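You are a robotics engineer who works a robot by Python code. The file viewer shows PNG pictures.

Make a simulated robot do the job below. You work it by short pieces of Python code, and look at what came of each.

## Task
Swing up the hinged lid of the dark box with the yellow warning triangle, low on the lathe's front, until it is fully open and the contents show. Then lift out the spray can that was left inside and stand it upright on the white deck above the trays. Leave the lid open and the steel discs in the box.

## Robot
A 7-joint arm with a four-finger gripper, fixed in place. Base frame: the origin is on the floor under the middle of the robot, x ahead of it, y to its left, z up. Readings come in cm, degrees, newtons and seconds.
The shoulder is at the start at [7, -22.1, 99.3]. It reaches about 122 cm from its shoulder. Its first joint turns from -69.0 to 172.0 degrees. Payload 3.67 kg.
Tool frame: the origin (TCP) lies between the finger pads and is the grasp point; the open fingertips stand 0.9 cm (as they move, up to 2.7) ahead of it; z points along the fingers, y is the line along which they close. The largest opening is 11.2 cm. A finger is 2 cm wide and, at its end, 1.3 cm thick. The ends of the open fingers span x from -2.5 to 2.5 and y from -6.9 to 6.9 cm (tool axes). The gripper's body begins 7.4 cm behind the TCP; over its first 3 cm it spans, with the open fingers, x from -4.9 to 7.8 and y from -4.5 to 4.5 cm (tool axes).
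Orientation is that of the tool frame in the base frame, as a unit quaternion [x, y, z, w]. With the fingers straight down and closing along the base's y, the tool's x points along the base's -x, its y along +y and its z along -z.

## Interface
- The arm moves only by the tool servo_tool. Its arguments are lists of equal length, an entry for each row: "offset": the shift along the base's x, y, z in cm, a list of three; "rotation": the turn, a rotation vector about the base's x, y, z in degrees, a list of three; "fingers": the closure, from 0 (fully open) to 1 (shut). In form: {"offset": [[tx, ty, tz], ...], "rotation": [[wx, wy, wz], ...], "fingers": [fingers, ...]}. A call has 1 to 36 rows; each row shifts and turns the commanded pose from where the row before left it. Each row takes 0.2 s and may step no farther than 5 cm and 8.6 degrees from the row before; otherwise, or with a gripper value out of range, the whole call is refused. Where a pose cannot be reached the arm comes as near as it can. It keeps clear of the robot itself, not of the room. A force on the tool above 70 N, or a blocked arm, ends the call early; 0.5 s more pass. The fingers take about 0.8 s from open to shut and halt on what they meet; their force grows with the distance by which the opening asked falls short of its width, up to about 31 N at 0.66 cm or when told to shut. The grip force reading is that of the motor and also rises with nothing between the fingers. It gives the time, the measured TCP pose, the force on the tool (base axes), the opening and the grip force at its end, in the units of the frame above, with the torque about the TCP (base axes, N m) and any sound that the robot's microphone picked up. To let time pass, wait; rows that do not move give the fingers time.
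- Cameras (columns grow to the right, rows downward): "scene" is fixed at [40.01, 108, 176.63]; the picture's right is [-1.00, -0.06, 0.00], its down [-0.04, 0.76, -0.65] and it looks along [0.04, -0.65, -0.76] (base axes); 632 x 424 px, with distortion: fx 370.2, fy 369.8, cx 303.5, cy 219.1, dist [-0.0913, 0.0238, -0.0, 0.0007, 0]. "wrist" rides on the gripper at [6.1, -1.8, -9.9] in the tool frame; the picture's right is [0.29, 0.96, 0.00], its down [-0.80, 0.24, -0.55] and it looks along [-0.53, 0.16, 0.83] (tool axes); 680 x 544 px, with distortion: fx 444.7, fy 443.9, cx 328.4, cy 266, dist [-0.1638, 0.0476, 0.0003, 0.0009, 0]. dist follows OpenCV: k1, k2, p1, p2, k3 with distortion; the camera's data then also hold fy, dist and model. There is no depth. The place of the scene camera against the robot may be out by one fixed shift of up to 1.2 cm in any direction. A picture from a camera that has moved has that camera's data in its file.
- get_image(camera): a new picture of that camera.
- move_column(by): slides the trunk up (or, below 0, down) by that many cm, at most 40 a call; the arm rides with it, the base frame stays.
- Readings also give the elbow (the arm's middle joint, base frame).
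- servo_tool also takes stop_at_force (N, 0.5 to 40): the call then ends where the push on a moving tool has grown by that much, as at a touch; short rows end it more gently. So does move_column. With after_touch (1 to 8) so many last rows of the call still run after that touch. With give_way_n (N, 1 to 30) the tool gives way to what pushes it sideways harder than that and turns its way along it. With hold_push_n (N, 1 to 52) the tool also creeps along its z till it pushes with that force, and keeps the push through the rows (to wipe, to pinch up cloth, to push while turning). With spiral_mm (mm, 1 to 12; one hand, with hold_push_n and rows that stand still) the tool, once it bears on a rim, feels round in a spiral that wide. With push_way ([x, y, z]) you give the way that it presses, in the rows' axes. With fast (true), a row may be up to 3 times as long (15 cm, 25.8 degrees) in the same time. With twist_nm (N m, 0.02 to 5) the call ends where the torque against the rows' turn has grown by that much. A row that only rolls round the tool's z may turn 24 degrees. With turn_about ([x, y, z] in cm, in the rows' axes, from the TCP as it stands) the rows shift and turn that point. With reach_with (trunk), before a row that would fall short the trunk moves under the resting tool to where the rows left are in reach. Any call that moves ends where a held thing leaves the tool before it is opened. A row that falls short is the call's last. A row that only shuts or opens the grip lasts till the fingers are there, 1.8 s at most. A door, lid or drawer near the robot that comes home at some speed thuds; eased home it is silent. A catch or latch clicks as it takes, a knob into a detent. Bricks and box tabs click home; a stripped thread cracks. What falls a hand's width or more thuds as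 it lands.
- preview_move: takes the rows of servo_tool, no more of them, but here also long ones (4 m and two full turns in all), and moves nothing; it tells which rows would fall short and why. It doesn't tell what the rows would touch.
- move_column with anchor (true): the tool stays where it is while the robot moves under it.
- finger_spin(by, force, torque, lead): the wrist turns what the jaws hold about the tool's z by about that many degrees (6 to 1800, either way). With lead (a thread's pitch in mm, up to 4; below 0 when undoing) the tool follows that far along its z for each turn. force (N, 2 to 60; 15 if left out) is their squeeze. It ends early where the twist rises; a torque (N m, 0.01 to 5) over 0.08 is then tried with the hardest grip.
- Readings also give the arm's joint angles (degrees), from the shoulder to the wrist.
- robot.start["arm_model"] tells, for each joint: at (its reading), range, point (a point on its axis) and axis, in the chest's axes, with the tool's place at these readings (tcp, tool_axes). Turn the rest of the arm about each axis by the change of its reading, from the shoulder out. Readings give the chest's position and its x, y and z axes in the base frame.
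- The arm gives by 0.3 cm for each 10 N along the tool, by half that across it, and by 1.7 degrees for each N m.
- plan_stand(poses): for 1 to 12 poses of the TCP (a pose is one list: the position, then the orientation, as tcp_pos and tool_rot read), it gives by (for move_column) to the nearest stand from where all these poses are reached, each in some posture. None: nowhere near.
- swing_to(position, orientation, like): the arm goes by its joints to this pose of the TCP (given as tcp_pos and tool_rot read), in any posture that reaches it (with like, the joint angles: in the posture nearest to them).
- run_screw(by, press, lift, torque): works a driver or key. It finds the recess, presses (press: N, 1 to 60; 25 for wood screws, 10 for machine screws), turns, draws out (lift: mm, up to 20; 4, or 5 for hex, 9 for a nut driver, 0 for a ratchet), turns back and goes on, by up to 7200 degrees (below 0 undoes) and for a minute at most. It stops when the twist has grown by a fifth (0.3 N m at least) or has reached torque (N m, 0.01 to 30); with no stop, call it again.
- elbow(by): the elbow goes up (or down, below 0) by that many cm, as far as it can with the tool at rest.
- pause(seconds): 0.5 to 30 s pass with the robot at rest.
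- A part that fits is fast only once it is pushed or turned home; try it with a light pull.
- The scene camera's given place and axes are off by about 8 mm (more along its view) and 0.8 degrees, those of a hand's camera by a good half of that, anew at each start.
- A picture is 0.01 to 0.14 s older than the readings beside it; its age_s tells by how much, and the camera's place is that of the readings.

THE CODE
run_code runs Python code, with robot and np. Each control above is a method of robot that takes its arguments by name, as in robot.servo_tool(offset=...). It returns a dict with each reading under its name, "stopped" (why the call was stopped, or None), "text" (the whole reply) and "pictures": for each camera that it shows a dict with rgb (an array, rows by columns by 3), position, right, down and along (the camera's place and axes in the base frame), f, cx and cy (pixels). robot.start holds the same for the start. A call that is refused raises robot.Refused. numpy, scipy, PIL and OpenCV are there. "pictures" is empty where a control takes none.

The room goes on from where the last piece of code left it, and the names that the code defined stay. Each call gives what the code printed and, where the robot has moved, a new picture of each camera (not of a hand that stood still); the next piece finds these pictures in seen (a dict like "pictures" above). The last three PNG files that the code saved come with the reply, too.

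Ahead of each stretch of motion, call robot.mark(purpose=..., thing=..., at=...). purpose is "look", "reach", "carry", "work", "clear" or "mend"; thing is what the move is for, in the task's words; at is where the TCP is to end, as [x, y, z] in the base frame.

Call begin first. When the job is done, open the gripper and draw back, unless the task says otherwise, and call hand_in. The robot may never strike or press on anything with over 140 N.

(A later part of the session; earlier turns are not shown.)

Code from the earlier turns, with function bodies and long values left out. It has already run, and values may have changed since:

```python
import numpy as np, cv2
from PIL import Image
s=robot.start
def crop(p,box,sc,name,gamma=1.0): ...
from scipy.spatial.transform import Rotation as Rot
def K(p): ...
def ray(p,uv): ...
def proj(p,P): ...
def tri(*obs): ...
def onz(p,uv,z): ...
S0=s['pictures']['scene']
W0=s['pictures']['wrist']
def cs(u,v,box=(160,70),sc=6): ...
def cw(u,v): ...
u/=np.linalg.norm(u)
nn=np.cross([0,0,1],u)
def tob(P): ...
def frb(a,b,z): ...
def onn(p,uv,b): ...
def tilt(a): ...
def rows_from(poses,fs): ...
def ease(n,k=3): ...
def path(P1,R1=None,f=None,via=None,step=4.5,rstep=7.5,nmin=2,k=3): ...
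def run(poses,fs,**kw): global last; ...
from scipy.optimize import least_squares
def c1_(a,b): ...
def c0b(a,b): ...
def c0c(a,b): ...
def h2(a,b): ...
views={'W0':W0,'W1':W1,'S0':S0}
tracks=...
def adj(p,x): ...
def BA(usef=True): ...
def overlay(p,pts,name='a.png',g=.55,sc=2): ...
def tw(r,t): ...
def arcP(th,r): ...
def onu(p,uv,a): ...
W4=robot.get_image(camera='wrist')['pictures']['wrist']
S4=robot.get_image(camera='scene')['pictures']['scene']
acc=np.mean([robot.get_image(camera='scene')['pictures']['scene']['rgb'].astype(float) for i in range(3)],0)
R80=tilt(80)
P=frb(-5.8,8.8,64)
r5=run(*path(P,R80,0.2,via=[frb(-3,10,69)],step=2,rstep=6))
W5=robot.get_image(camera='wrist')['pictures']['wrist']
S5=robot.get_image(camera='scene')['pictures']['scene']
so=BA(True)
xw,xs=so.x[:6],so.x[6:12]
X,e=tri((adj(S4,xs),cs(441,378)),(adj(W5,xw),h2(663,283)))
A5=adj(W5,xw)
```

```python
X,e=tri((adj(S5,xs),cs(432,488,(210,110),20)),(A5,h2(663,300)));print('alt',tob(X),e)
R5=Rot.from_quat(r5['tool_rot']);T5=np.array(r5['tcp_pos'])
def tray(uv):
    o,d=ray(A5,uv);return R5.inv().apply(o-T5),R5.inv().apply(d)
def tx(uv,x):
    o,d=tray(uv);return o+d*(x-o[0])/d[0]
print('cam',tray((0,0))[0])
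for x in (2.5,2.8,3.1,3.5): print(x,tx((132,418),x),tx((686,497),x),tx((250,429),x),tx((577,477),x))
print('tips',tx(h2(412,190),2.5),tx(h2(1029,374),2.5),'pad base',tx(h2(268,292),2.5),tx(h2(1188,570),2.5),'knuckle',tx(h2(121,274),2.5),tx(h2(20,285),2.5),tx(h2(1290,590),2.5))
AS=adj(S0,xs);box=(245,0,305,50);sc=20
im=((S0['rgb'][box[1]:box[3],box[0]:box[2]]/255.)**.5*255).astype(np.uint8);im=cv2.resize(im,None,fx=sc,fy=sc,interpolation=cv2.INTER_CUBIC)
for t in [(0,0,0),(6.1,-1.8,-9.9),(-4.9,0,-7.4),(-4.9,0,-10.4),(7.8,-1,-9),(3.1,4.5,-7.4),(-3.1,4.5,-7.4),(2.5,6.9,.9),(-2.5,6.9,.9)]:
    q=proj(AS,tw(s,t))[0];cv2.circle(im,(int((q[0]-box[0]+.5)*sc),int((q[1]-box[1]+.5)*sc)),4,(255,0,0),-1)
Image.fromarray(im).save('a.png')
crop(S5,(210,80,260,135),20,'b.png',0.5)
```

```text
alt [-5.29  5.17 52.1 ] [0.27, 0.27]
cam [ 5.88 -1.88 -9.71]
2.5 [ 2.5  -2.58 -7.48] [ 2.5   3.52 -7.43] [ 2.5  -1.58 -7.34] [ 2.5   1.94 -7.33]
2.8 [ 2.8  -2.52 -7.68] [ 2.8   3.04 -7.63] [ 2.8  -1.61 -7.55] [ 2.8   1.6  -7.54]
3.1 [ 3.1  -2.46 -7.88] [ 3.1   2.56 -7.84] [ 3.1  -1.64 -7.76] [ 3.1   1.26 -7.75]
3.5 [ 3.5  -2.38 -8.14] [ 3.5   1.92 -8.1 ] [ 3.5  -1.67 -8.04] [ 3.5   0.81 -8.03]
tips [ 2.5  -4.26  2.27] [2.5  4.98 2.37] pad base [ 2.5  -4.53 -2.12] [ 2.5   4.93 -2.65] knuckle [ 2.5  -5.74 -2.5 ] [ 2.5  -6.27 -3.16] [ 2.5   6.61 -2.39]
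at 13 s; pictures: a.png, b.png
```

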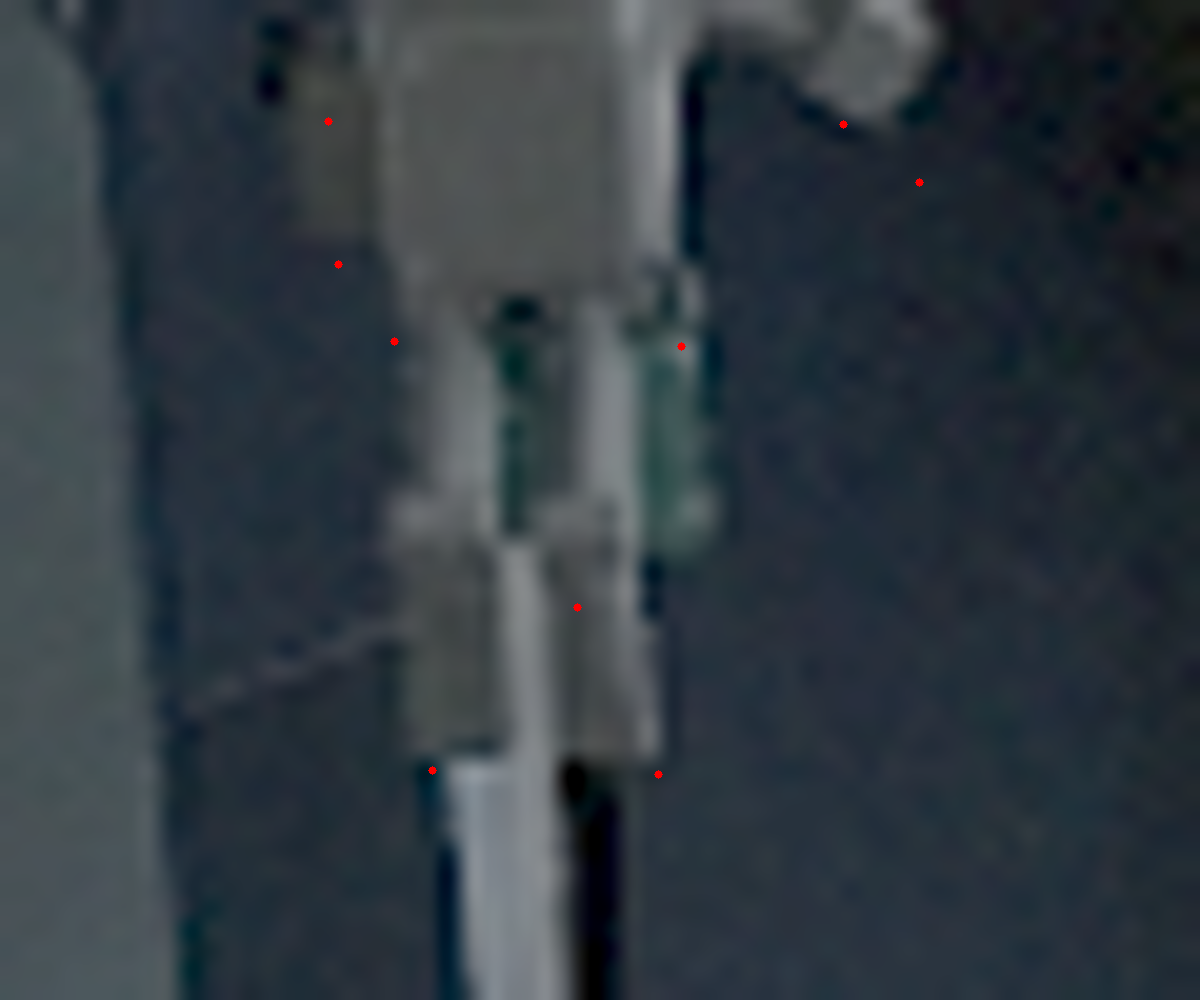

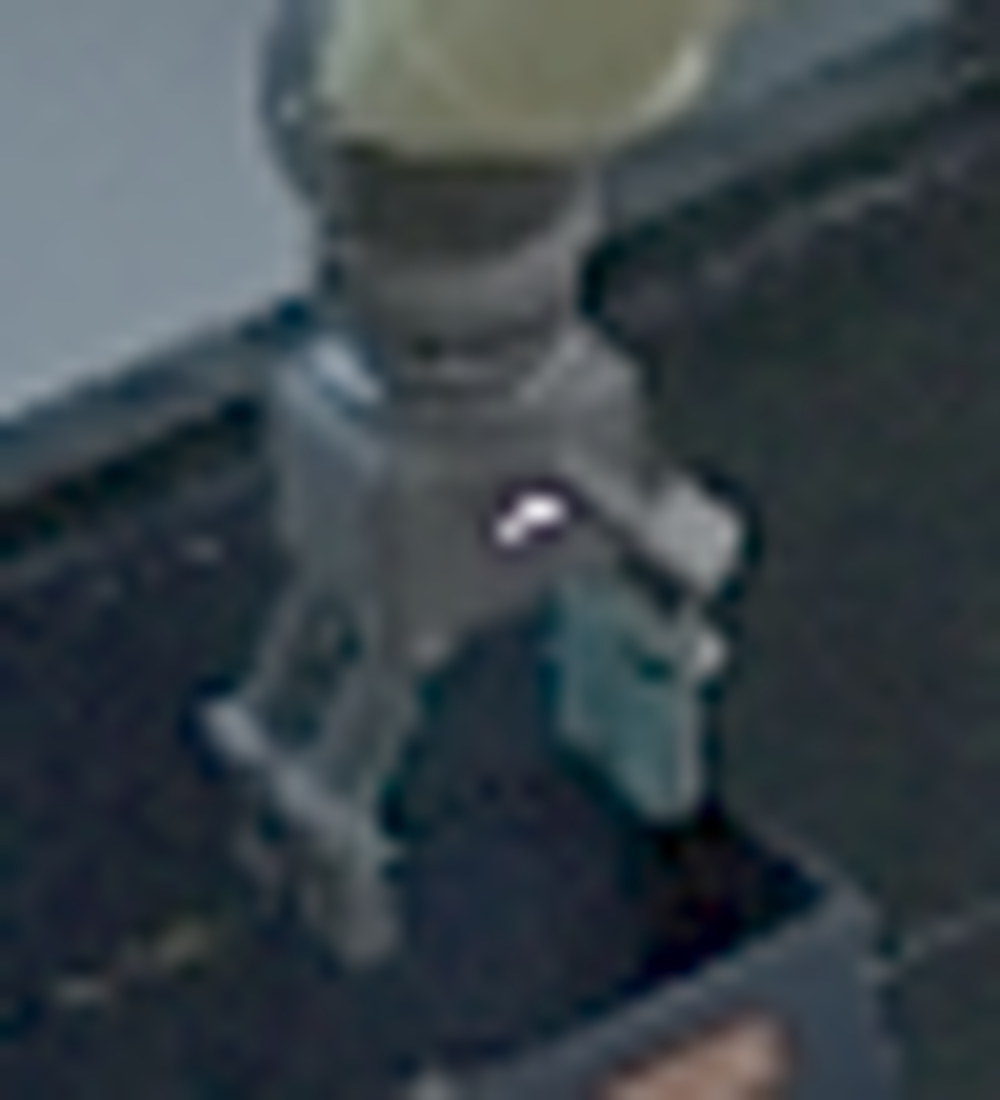

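```python
R84=tilt(84);P=frb(-5.55,7.2,57)
robot.mark(purpose='reach',thing='spray can',at=[float(x) for x in P])
r6=run(*path(P,R84,0.2,step=2,rstep=6,k=2))
W6=robot.get_image(camera='wrist')['pictures']['wrist'];S6=robot.get_image(camera='scene')['pictures']['scene']
overlay(W6,[]);crop(S6,(160,70,320,200),6,'b.png',0.55)
```

```text
t: 14.4
tcp_pos: [87.18, -60.8, 56.85]
tool_rot: [0.383, 0.922, -0.019, 0.047]
ft_force: [0.1, -0.1, -0.2]
wrist_torque: [0.0, -0.01, 0.02]
gripper_width: 8.92
finger_force: 0.1
joint angles: [104.3, 11.9, -28.7, 62.8, 34.0, -42.2, 1.9]
elbow: [56.68, -34.53, 108.57]
joints allow a turn about the tool's z of: [180.0, -220.0]
trunk travel left (down, up): [-44.2, 39.8]
chest position: [-0.03, -0.03, 99.18]
chest axes: [[1.0, 0.0, -0.0002], [0.0, 1.0, 0.0007], [0.0002, -0.0007, 1.0]]
box frame [-5.7   7.12 56.85] cmd err [-0.05 -0.16 -0.15] [ 0.17  0.09 -0.21]
at 14 s; pictures: scene, wrist, a.png, b.png
```

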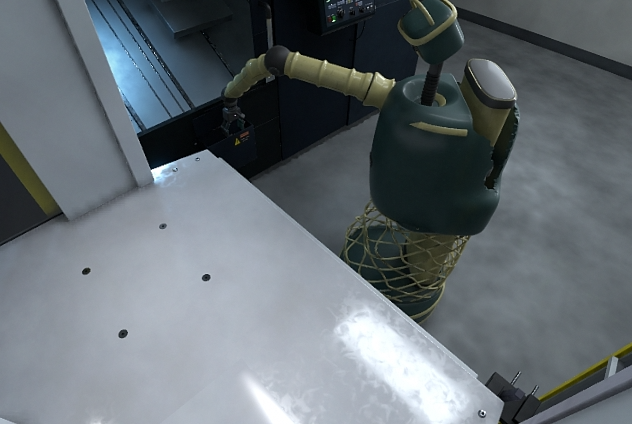

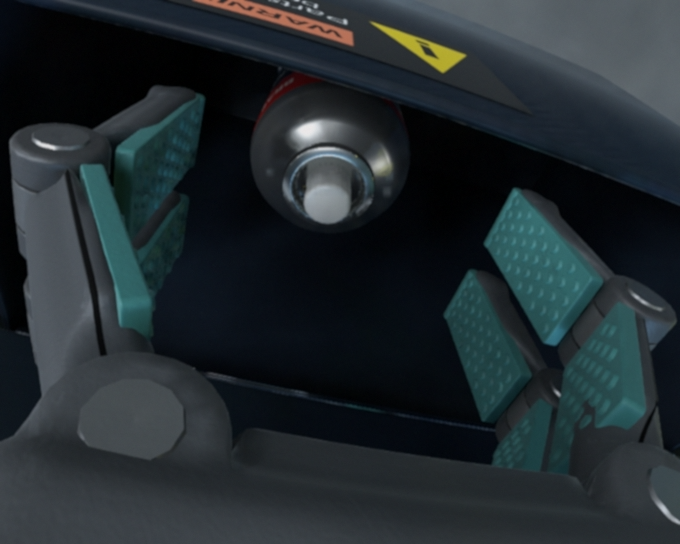

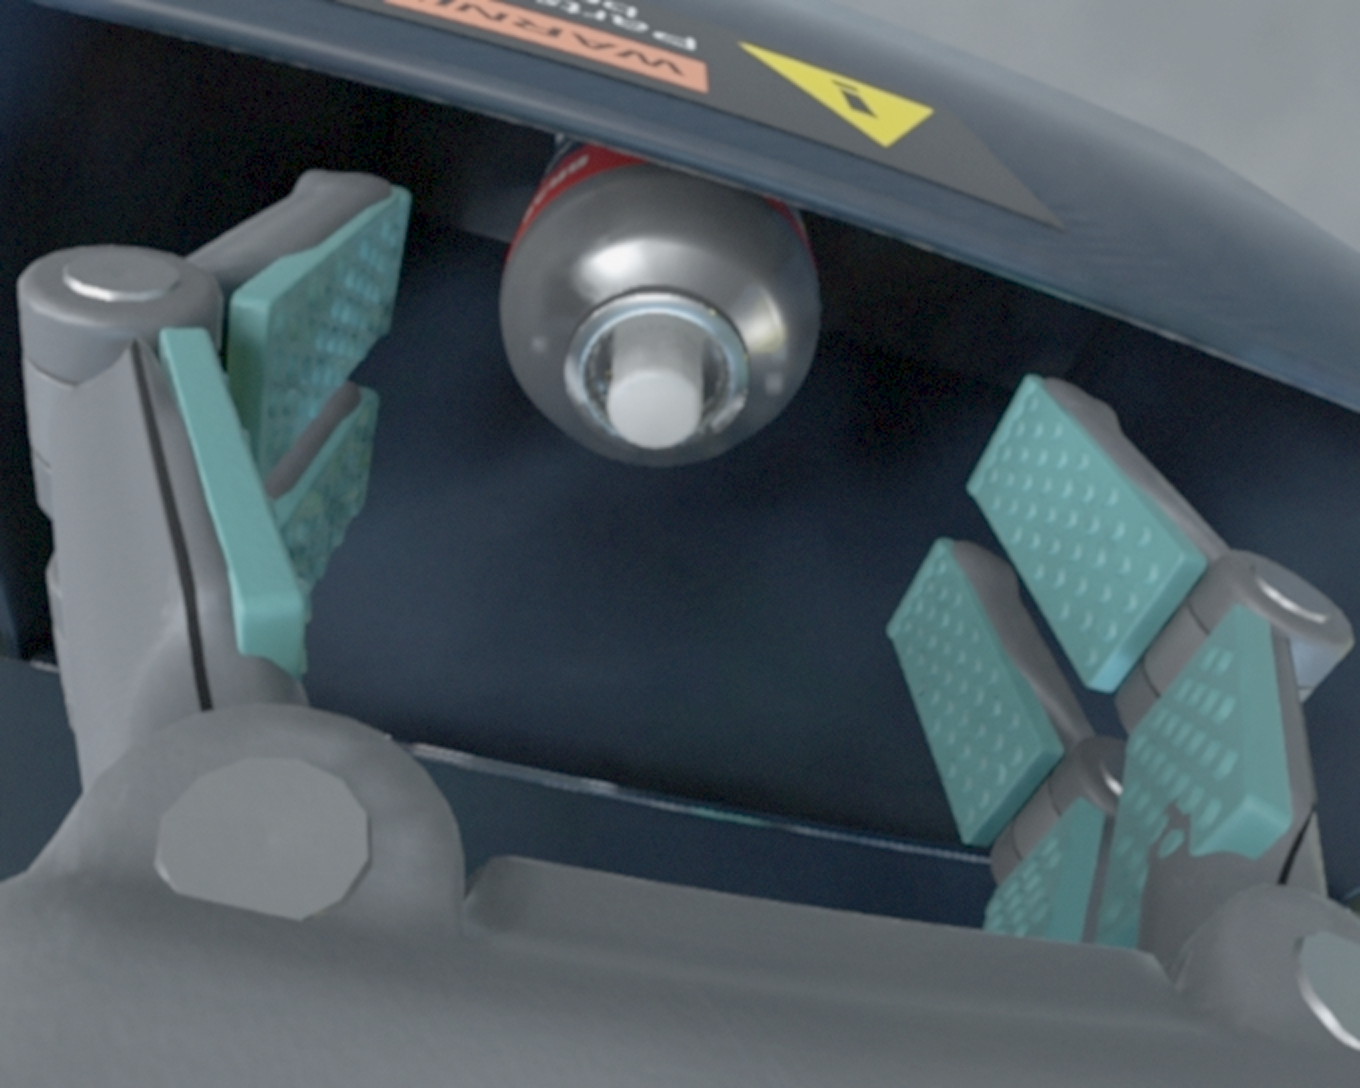

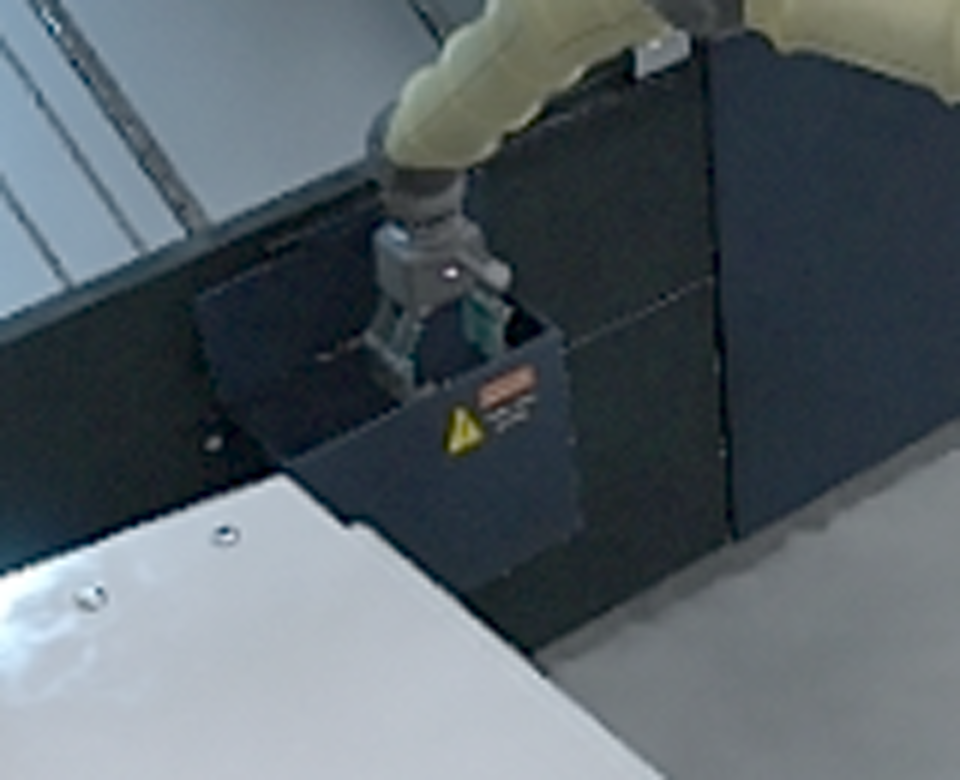

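```python
A6=adj(W6,xw)
def k5(a,b): return cs(a,b,(240,20),6)
sh5=[k5(*q) for q in [(208,530),(230,670),(300,785),(420,862),(560,886),(700,860),(830,775),(905,640),(922,520)]]
sh6=[h2(*q) for q in [(500,305),(510,362),(545,418),(600,455),(660,466),(725,452),(775,417),(810,360),(820,305)]]
def fitc(p,uvs,z):
    Q=np.array([tob(onz(p,q,z))[:2] for q in uvs])
    so=least_squares(lambda x:np.linalg.norm(Q-x[:2],axis=1)-x[2],np.r_[Q.mean(0),3]);return so.x
for z in (51,50,49,48,47,46):
    print(z,fitc(A5,sh5,z),fitc(A6,sh6,z))
for z in (54,53,52,51,50):
    print(z,tob(onz(A5,k5(548,735),z)),tob(onz(A6,h2(654,408),z)),np.linalg.norm(onz(A5,k5(358,660),z)-onz(A5,k5(755,660),z)).round(2),np.linalg.norm(onz(A6,h2(565,372),z)-onz(A6,h2(749,372),z)).round(2))
print(tob(onn(A6,h2(886,148),11.63)),tob(onz(A6,h2(700,815),56.9)),tob(onz(A6,h2(700,178),56.7)),tob(onz(A5,h2(700,128),56.7)))
```

```text
51 [-5.82  6.7   3.02] [-5.84  6.66  2.94]
50 [-5.73  6.25  3.17] [-5.72  6.17  3.14]
49 [-5.64  5.8   3.31] [-5.6   5.68  3.34]
48 [-5.55  5.35  3.45] [-5.49  5.19  3.53]
47 [-5.45  4.91  3.59] [-5.37  4.69  3.73]
46 [-5.36  4.46  3.73] [-5.25  4.2   3.93]
54 [-5.81  6.81 54.  ] [-5.88  6.89 54.  ] 2.95 2.81
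53 [-5.7   6.29 53.  ] [-5.74  6.29 53.  ] 3.11 3.04
52 [-5.6   5.77 52.  ] [-5.6  5.7 52. ] 3.27 3.28
51 [-5.49  5.26 51.  ] [-5.46  5.1  51.  ] 3.43 3.51
50 [-5.38  4.74 50.  ] [-5.32  4.51 50.  ] 3.59 3.75
[-4.03 11.63 53.67] [-3.06  0.64 56.9 ] [-6.61 11.33 56.7 ] [-6.35 11.32 56.7 ]
at 14 s; pictures: none, as the robot has not moved
```

```python
P=frb(-5.5,6.05,48.4)
robot.mark(purpose='reach',thing='spray can',at=[float(x) for x in P])
r7=run(*path(P,R84,0.2,step=1.0,k=2),stop_at_force=8)
W7=robot.get_image(camera='wrist')['pictures']['wrist']
overlay(adj(W7,xw),[frb(-5.63,5.8,52.1)]+[frb(-5.63+3.3*np.cos(a),5.8+3.3*np.sin(a),49.2) for a in np.linspace(0,6.28,24)])
```

```text
t: 18.4
tcp_pos: [88.2, -61.63, 48.18]
tool_rot: [0.383, 0.922, -0.019, 0.047]
ft_force: [-0.4, -0.9, -0.4]
wrist_torque: [0.0, 0.02, 0.0]
gripper_width: 8.92
finger_force: 0.0
joint angles: [95.0, 14.3, -26.2, 53.4, 34.1, -41.6, 3.9]
elbow: [56.97, -36.58, 100.53]
joints allow a turn about the tool's z of: [180.0, -210.0]
trunk travel left (down, up): [-44.2, 39.8]
chest position: [-0.02, -0.02, 99.18]
chest axes: [[1.0, 0.0, -0.0003], [0.0, 1.0, 0.0006], [0.0003, -0.0006, 1.0]]
box frame [-5.56  5.81 48.18] cmd err [ 0.12 -0.21 -0.22] [ 0.17  0.09 -0.21]
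at 18 s; pictures: scene, wrist, a.png
```

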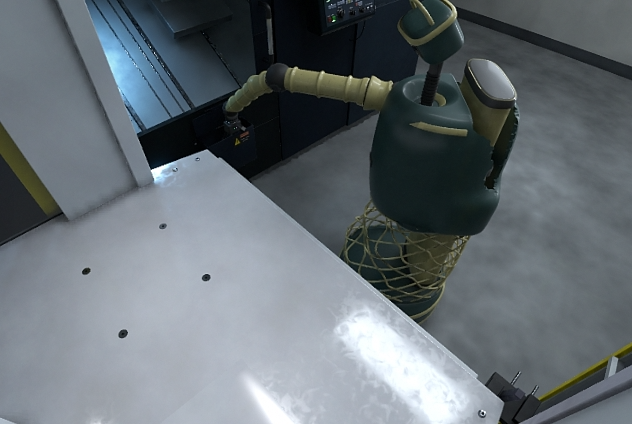

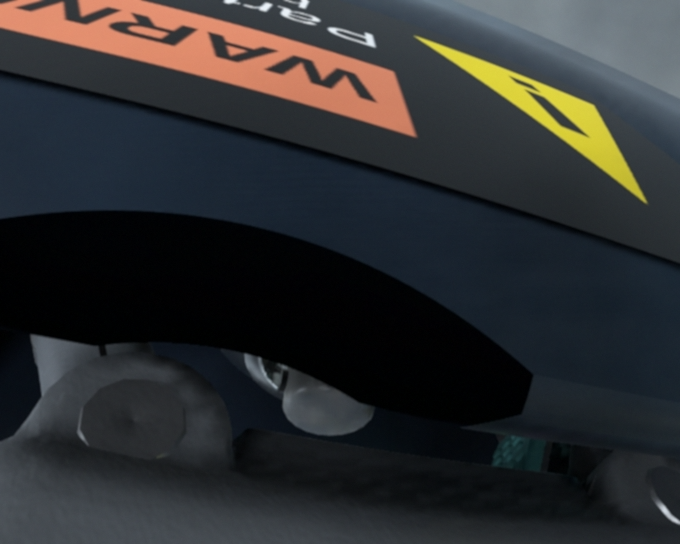

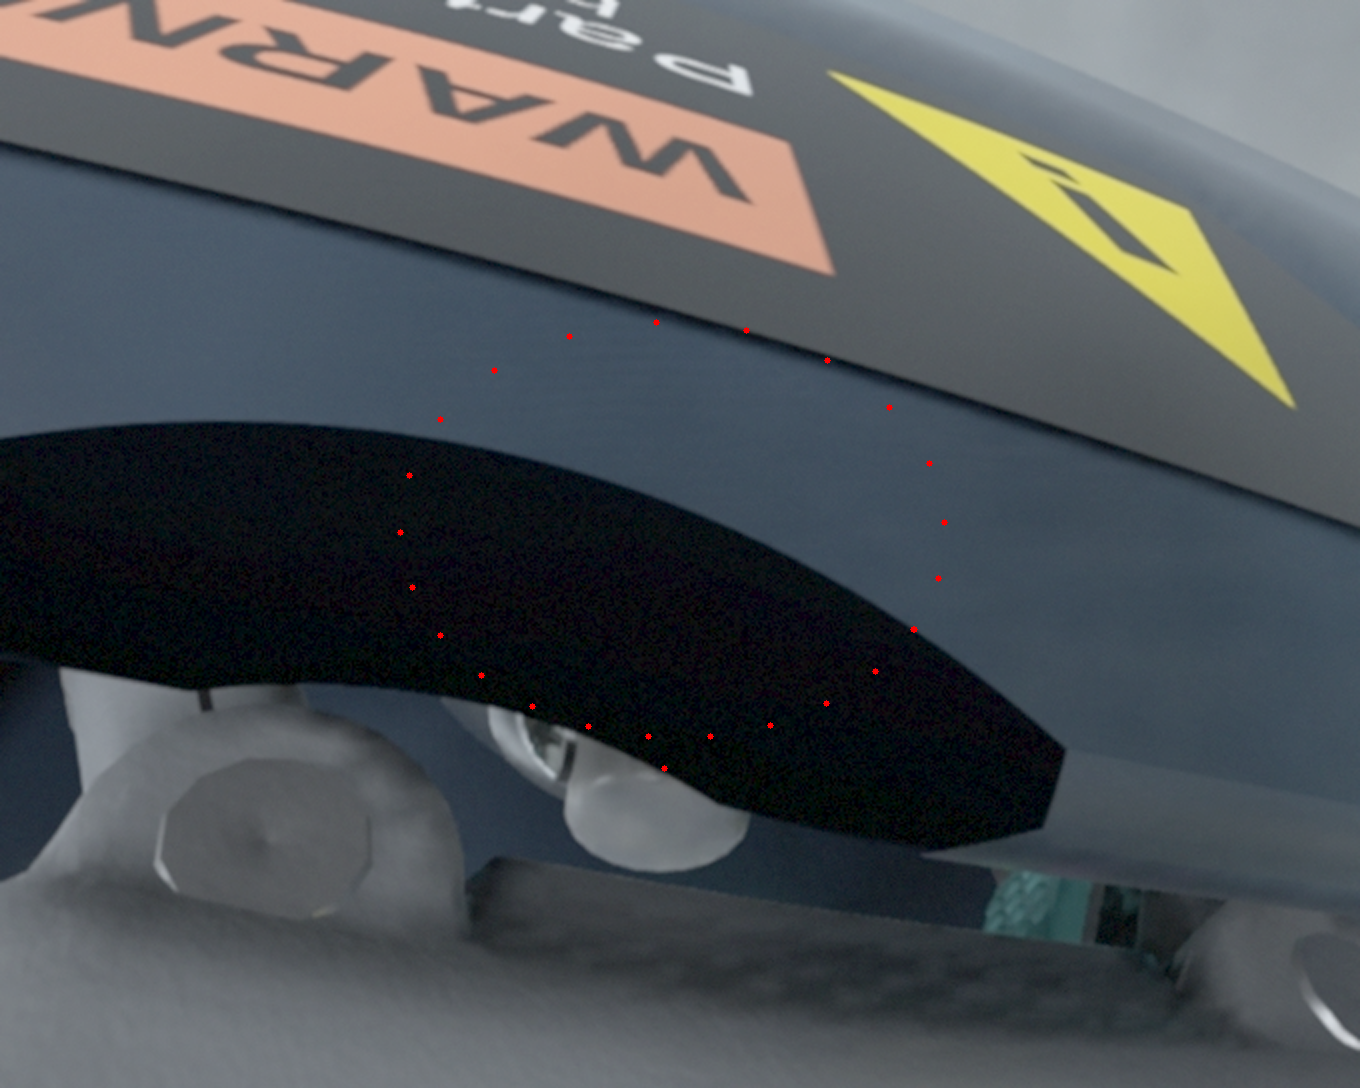

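```python
views['W6']=W6;views['W7']=W7
for n,a,b in [('triA',(737,41),(826,70)),('triB',(935,110),(1190,210)),('triC',(886,148),(1298,410)),('warnT',(708,93),(836,276))]:
    tracks[n]['W6']=h2(*a);tracks[n]['W7']=h2(*b)
tracks['noz']={'W5':k5(548,735),'W6':h2(654,408),'W7':h2(657,820),'S0':cs(441,377)}
so=BA(True)
print(tob(tri((A5,k5(548,735)),(A6,h2(654,408)),(adj(W7,xw),h2(657,820)))[0]))
```

```text
cost 26.794634581095348 wrist [-0.37  0.21 -0.05 -0.05  0.01 -0.33] scene [ 0.16 -0.15 -0.04  0.49  0.37  0.13] fing [ 0.02  0.11 -0.15]
tabL [ 2.82 13.82 56.69] [ 2.71 13.42 57.  ]
hingeL [13.99  0.27 56.1 ] [12.87  0.57 57.16]
hingeR [-14.3   -0.67  54.13] [-15.27   0.33  56.95]
triA [-5.45 11.81 48.45] [-6.06 11.76 49.43]
botL [13.62 12.02 32.46] [13.3  11.77 32.51]
warnT [-6.34 11.98 54.06] [-6.66 11.74 54.37]
botR [-15.28  11.02  30.43] [-16.33  11.43  33.06]
frontR [-15.33  11.21  54.66] [-16.43  11.79  57.07]
frontL [15.22 11.93 55.96] [14.   12.17 56.94]
triB [-1.91 12.02 49.16] [-2.25 11.78 49.39]
triC [-3.78 11.97 53.75] [-4.12 11.76 54.  ]
tabR [-4.81 14.   56.8 ] [-5.08 13.71 57.13]
noz [-4.93  5.29 51.37] [-5.81  6.44 53.34]
[-5.75  6.29 53.01]
at 18 s; pictures: none, as the robot has not moved
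```

```python
P=frb(-5.65,6.5,48.4)
robot.mark(purpose='reach',thing='spray can',at=[float(x) for x in P])
r8=run([(P,R84)]*4,[0.27,0.36,0.46,1.0])
```

```text
t: 20.4
tcp_pos: [87.68, -61.25, 48.14]
tool_rot: [0.383, 0.922, -0.019, 0.049]
ft_force: [-0.9, -2.0, 1.5]
mean force: [-0.49, -0.93, 0.91]
wrist_torque: [-0.02, 0.06, -0.02]
gripper_width: 6.44
finger_force: 30.6
joint angles: [95.7, 14.1, -25.9, 54.9, 34.2, -40.7, 3.4]
elbow: [56.99, -36.38, 100.9]
joints allow a turn about the tool's z of: [180.0, -210.0]
trunk travel left (down, up): [-44.2, 39.8]
chest position: [-0.03, -0.02, 99.18]
chest axes: [[1.0, -0.0001, -0.0002], [0.0001, 1.0, 0.0006], [0.0002, -0.0006, 1.0]]
box frame [-5.66  6.45 48.14] cmd err [ 0.03 -0.04 -0.26] [ 0.08 -0.12 -0.21]
at 20 s; pictures: scene, wrist
```

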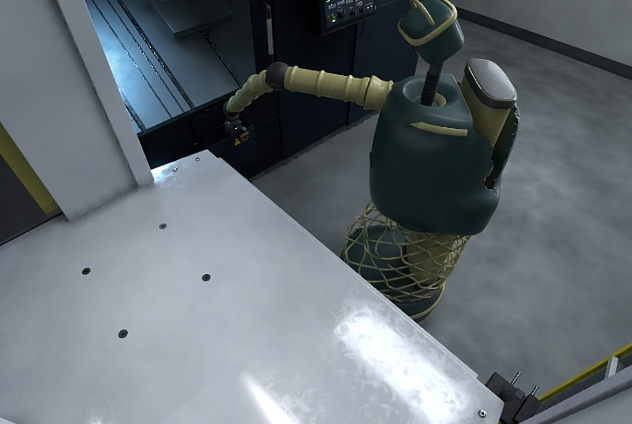

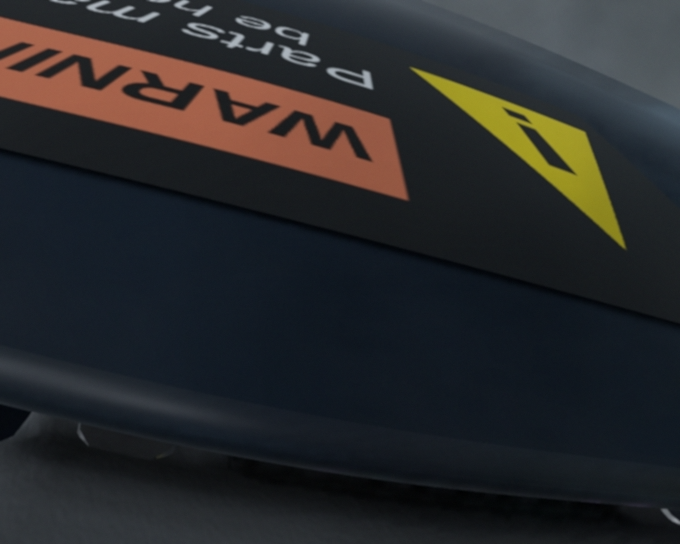

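```python
AS=adj(S0,xs)
print('cab',tob(onz(adj(W0,xw),cs(358,314,(400,60),3),0)),tob(onz(adj(W0,xw),cs(445,268,(400,60),3),0)))
for z in (88,90,92):
    print(z,[tob(onz(AS,uv,z))[:2] for uv in [(207,149.5),(220,157),(477,374),(153,183),(68,221),(163,226),(206,277),(86,271),(123,333)]])
Pl=frb(-5.65,6.9,77)
for (a,b) in [(48,76),(48,85)]:
  for yaw in (45,70,90):
    Rg=Rot.from_euler('z',yaw,degrees=True)*R84
    poses=[(Pl,R84),(frb(20,45,110),Rot.from_euler('z',yaw/2,degrees=True)*R84),(frb(a,b,113),Rg),(frb(a,b,104),Rg)]
    print(a,b,yaw,frb(a,b,105),robot.preview_move(**rows_from(poses,[1]*4))['text'])
```

```text
cab [35.48 54.21 -0.  ] [34.79 63.45  0.  ]
88 [array([32.05, 51.43]), array([30.84, 58.66]), array([ 30.46, 166.8 ]), array([56.46, 54.47]), array([86.21, 51.59]), array([63.32, 74.97]), array([ 63.25, 100.26]), array([88.86, 75.08]), array([ 88.72, 100.36])]
90 [array([33.14, 53.87]), array([31.95, 60.94]), array([ 31.59, 166.64]), array([57.  , 56.84]), array([86.07, 54.03]), array([63.7 , 76.88]), array([ 63.63, 101.6 ]), array([88.67, 76.98]), array([ 88.53, 101.7 ])]
92 [array([34.22, 56.31]), array([33.07, 63.22]), array([ 32.71, 166.48]), array([57.54, 59.21]), array([85.94, 56.46]), array([64.09, 78.79]), array([ 64.02, 102.94]), array([88.48, 78.89]), array([ 88.34, 103.04])]
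48 76 45 [ 76.3   25.86 105.  ] every row is in reach
48 76 70 [ 76.3   25.86 105.  ] every row is in reach
48 76 90 [ 76.3   25.86 105.  ] every row is in reach
48 85 45 [ 69.92  32.21 105.  ] every row is in reach
48 85 70 [ 69.92  32.21 105.  ] every row is in reach
48 85 90 [ 69.92  32.21 105.  ] every row is in reach
at 20 s; pictures: scene, wrist
```

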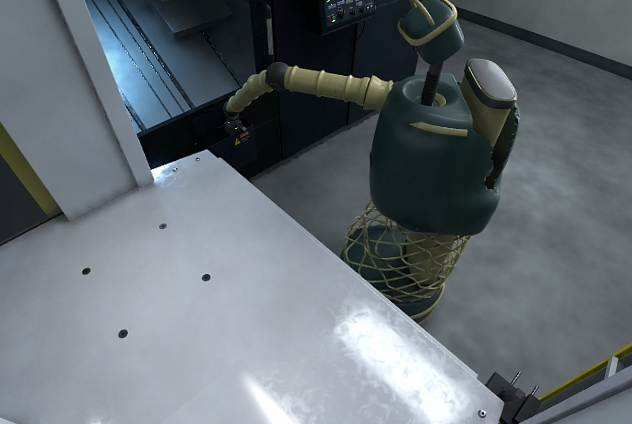

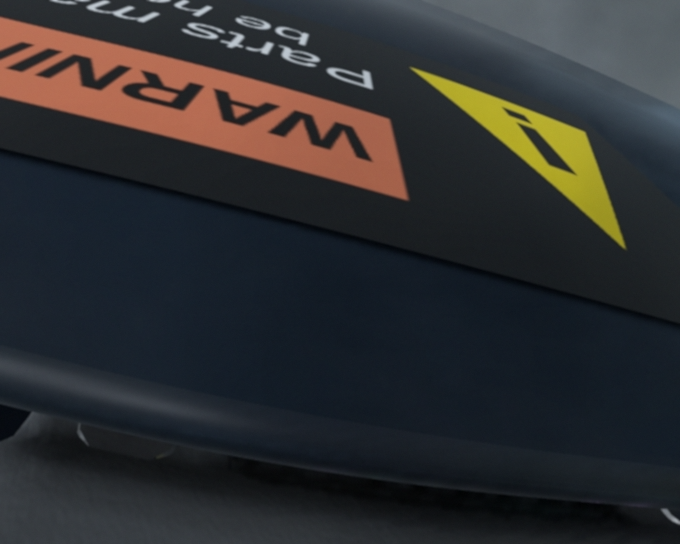

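```python
Pl=frb(-5.65,7.2,77)
robot.mark(purpose='carry',thing='spray can',at=[float(x) for x in Pl])
r9=run(*path(Pl,R84,1,step=2.4,k=3))
W9=robot.get_image(camera='wrist')['pictures']['wrist'];S9=robot.get_image(camera='scene')['pictures']['scene']
overlay(W9,[]);crop(S9,(180,50,290,160),9,'b.png',0.55)
```

```text
t: 23.6
tcp_pos: [87.27, -60.8, 76.83]
tool_rot: [0.383, 0.922, -0.018, 0.048]
ft_force: [0.0, 0.0, -3.2]
wrist_torque: [0.0, 0.0, 0.03]
gripper_width: 6.44
finger_force: 30.7
joint angles: [119.4, 8.7, -33.9, 68.4, 29.8, -52.0, 3.1]
elbow: [52.65, -32.13, 122.2]
joints allow a turn about the tool's z of: [180.0, -220.0]
trunk travel left (down, up): [-44.2, 39.8]
chest position: [-0.01, -0.01, 99.16]
chest axes: [[1.0, 0.0, -0.0004], [0.0, 1.0, 0.0005], [0.0004, -0.0005, 1.0]]
box frame [-5.63  7.06 76.83] cmd err [ 0.12 -0.09 -0.17] [ 0.23 -0.06 -0.2 ]
at 24 s; pictures: scene, wrist, a.png, b.png
```

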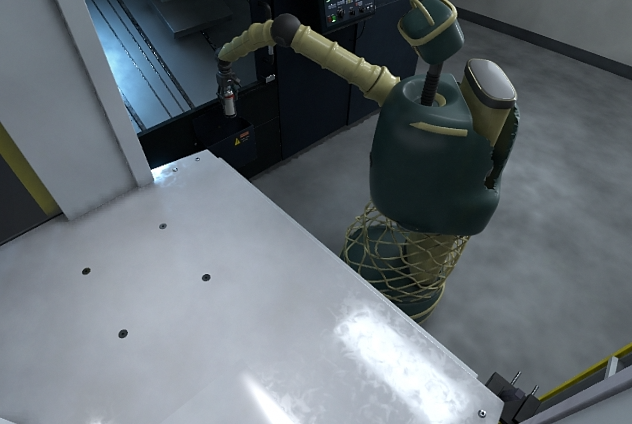

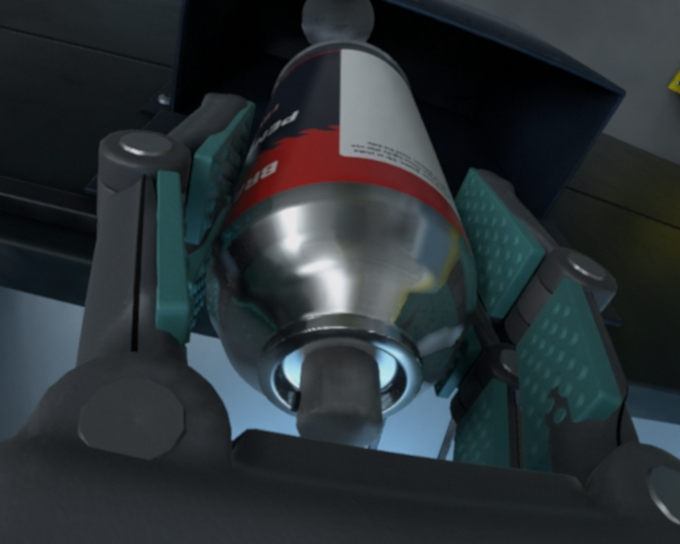

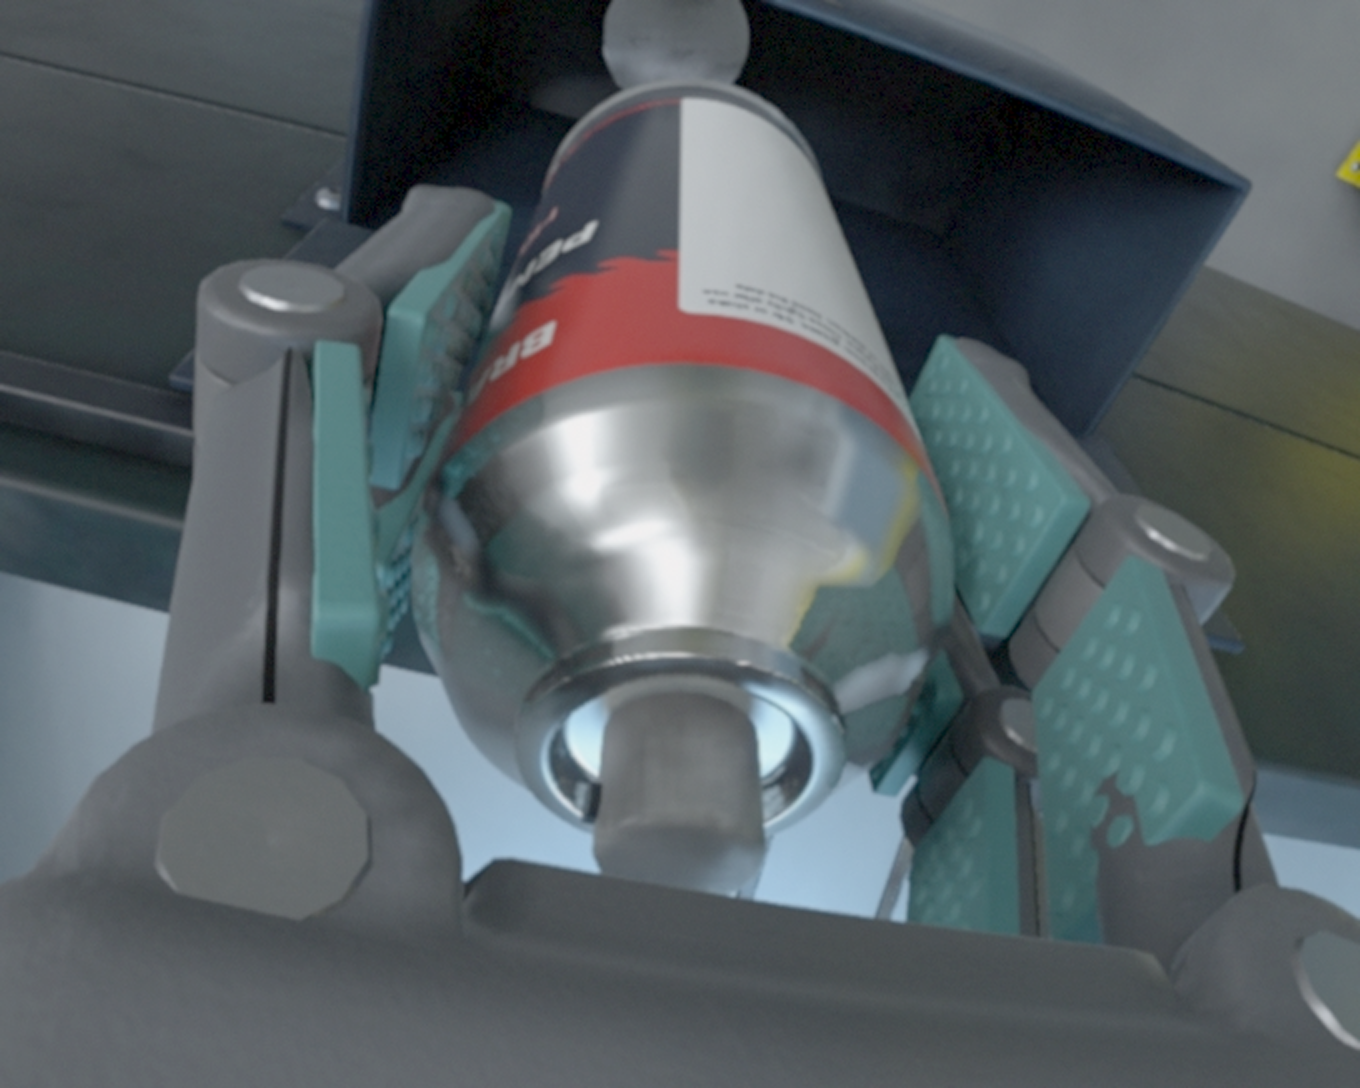

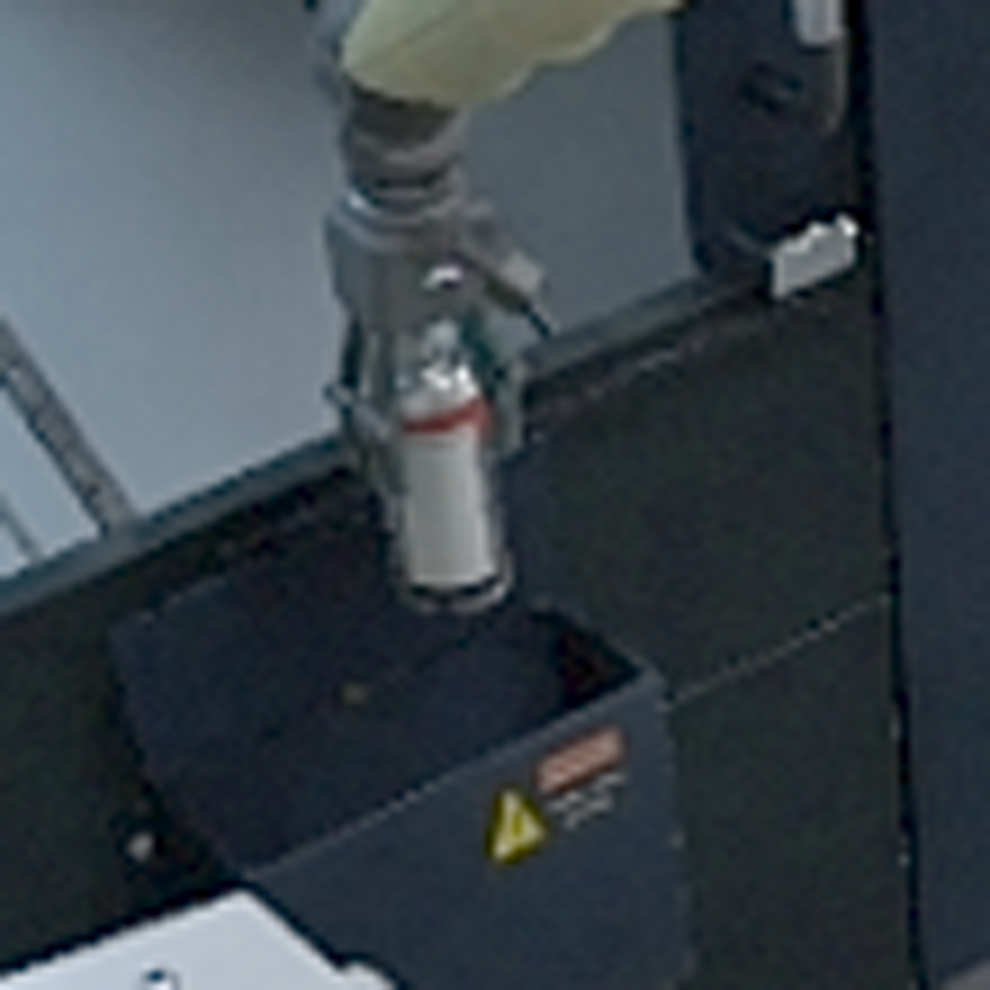

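```python
R9=Rot.from_quat(r9['tool_rot']);T9=np.array(r9['tcp_pos'])
def fitcan(W,r,xw,red,bot,ring,sil):
    A=adj(W,xw);R=Rot.from_quat(r['tool_rot']);T=np.array(r['tcp_pos'])
    def tr(uv):
        o,d=ray(A,h2(*uv));return R.inv().apply(o-T),R.inv().apply(d)
    G=[[tr(q) for q in g] for g in (red,bot,ring,sil)]
    def res(x):
        c=np.array([x[0],x[1],0]);a=np.array([x[2],x[3],1]);a/=np.linalg.norm(a);o_=[]
        for g,h,rad in ((G[0],x[4],3.3),(G[1],x[5],3.3),(G[2],x[6],x[7])):
            for o,d in g:
                cc=c+a*h;X=o+d*((cc-o)@a)/(d@a);o_.append((np.linalg.norm(X-cc)-rad)/np.linalg.norm(X-o)*445)
        for o,d in G[3]:
            n=np.cross(d,a);n/=np.linalg.norm(n);o_.append((abs((o-c)@n)-3.3)/15*445)
        return o_
    so=least_squares(res,[0,0,.1,0,0,12,-3.5,1.6]);x=so.x
    a=np.array([x[2],x[3],1]);a/=np.linalg.norm(a)
    aw=R.apply(a)
    print(x,'rms',np.sqrt(np.mean(so.fun**2)).round(2),'tool tilt',np.degrees(a[:2]),'world tilt u,n',np.degrees([aw@u,aw@nn]))
    return x,a
red=[(450,456),(500,417),(560,386),(620,369),(685,363),(750,369),(810,385),(860,411),(905,450)]
bot=[(562,141),(590,110),(630,89),(685,80),(740,88),(780,112),(810,147)]
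ring=[(519,735),(530,787),(560,818),(846,748),(830,792),(795,824)]
sil=[(545,180),(515,262),(822,175),(860,275),(900,380)]
for w in (xw,so.x[:6]): xc,ac=fitcan(W9,r9,w,red,bot,ring,sil)
A9=adj(W9,xw)
print('lid corner',tob(onu(A9,h2(1243,648),13.9)),tob(onu(A9,h2(170,378),-16.4)))
for z in (34,36,38): print(tob(onz(A9,h2(676,36),z)),np.linalg.norm(onz(A9,h2(603,36),z)-onz(A9,h2(750,36),z)))
```

```text
[-0.3   0.21  0.13 -0.01 -1.24 10.89 -3.68  1.68] rms 0.62 tool tilt [ 7.12 -0.74] world tilt u,n [-0.53  1.27]
[-0.18  0.19  0.13 -0.02 -1.55 10.58 -3.99  1.68] rms 0.62 tool tilt [ 7.13 -0.97] world tilt u,n [-0.76  1.28]
lid corner [13.9   1.22 68.62] [-16.4    1.09  68.59]
[-5.78  6.04 34.  ] 7.903164082902039
[-5.85  6.34 36.  ] 7.5991751089997495
[-5.92  6.64 38.  ] 7.2951861350974605
at 24 s; pictures: none, as the robot has not moved
```

```python
Rg=Rot.from_euler('z',65,degrees=True)*tilt(83.2)
Pg=frb(48,80,106.5)
poses,fs=path(Pg,Rg,1,via=[frb(-5,18,108),frb(25,75,120)],step=4.6,k=4)
print(len(poses));print(np.array([tob(p) for p,_ in poses])[::2])
pv=robot.preview_move(**rows_from(poses,fs))['text'];print(pv)
if 'every row is in reach' in pv:
    robot.mark(purpose='carry',thing='spray can',at=[float(x) for x in frb(48,80,101.3)])
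    r10=run(poses,fs)
    W10=robot.get_image(camera='wrist')['pictures']['wrist'];S10=robot.get_image(camera='scene')['pictures']['scene']
    overlay(W10,[]);crop(S10,(130,70,290,230),6,'b.png',0.8)
```

```text
27
[[ -5.62   7.58  78.04]
 [ -5.13   9.99  83.01]
 [ -3.38  15.16  89.99]
 [ -0.73  21.35  95.75]
 [  2.58  28.11 100.45]
 [  6.39  35.17 104.25]
 [ 10.64  42.36 107.27]
 [ 15.29  49.56 109.55]
 [ 20.37  56.67 111.12]
 [ 25.91  63.56 111.91]
 [ 32.    70.01 111.8 ]
 [ 38.74  75.62 110.49]
 [ 45.17  79.14 108.02]
 [ 48.    80.   106.5 ]]
every row is in reach
t: 29.4
tcp_pos: [73.45, 28.95, 106.14]
tool_rot: [-0.175, 0.983, 0.009, 0.059]
ft_force: [0.5, 0.5, -3.5]
wrist_torque: [-0.03, 0.01, -0.02]
gripper_width: 6.44
finger_force: 30.4
joint angles: [142.2, -13.6, 46.1, 69.9, -22.5, -69.1, 30.8]
elbow: [39.33, -7.19, 137.43]
joints allow a turn about the tool's z of: [0.0, -220.0]
trunk travel left (down, up): [-44.2, 39.8]
chest position: [0.09, 0.08, 99.57]
chest axes: [[1.0, 0.0, -0.0002], [0.0, 1.0, -0.0001], [0.0002, 0.0001, 1.0]]
box frame [ 48.18  80.2  106.14] cmd err [-0.01  0.27 -0.36] [-0.15 -0.1   0.08]
at 29 s; pictures: scene, wrist, a.png, b.png
```

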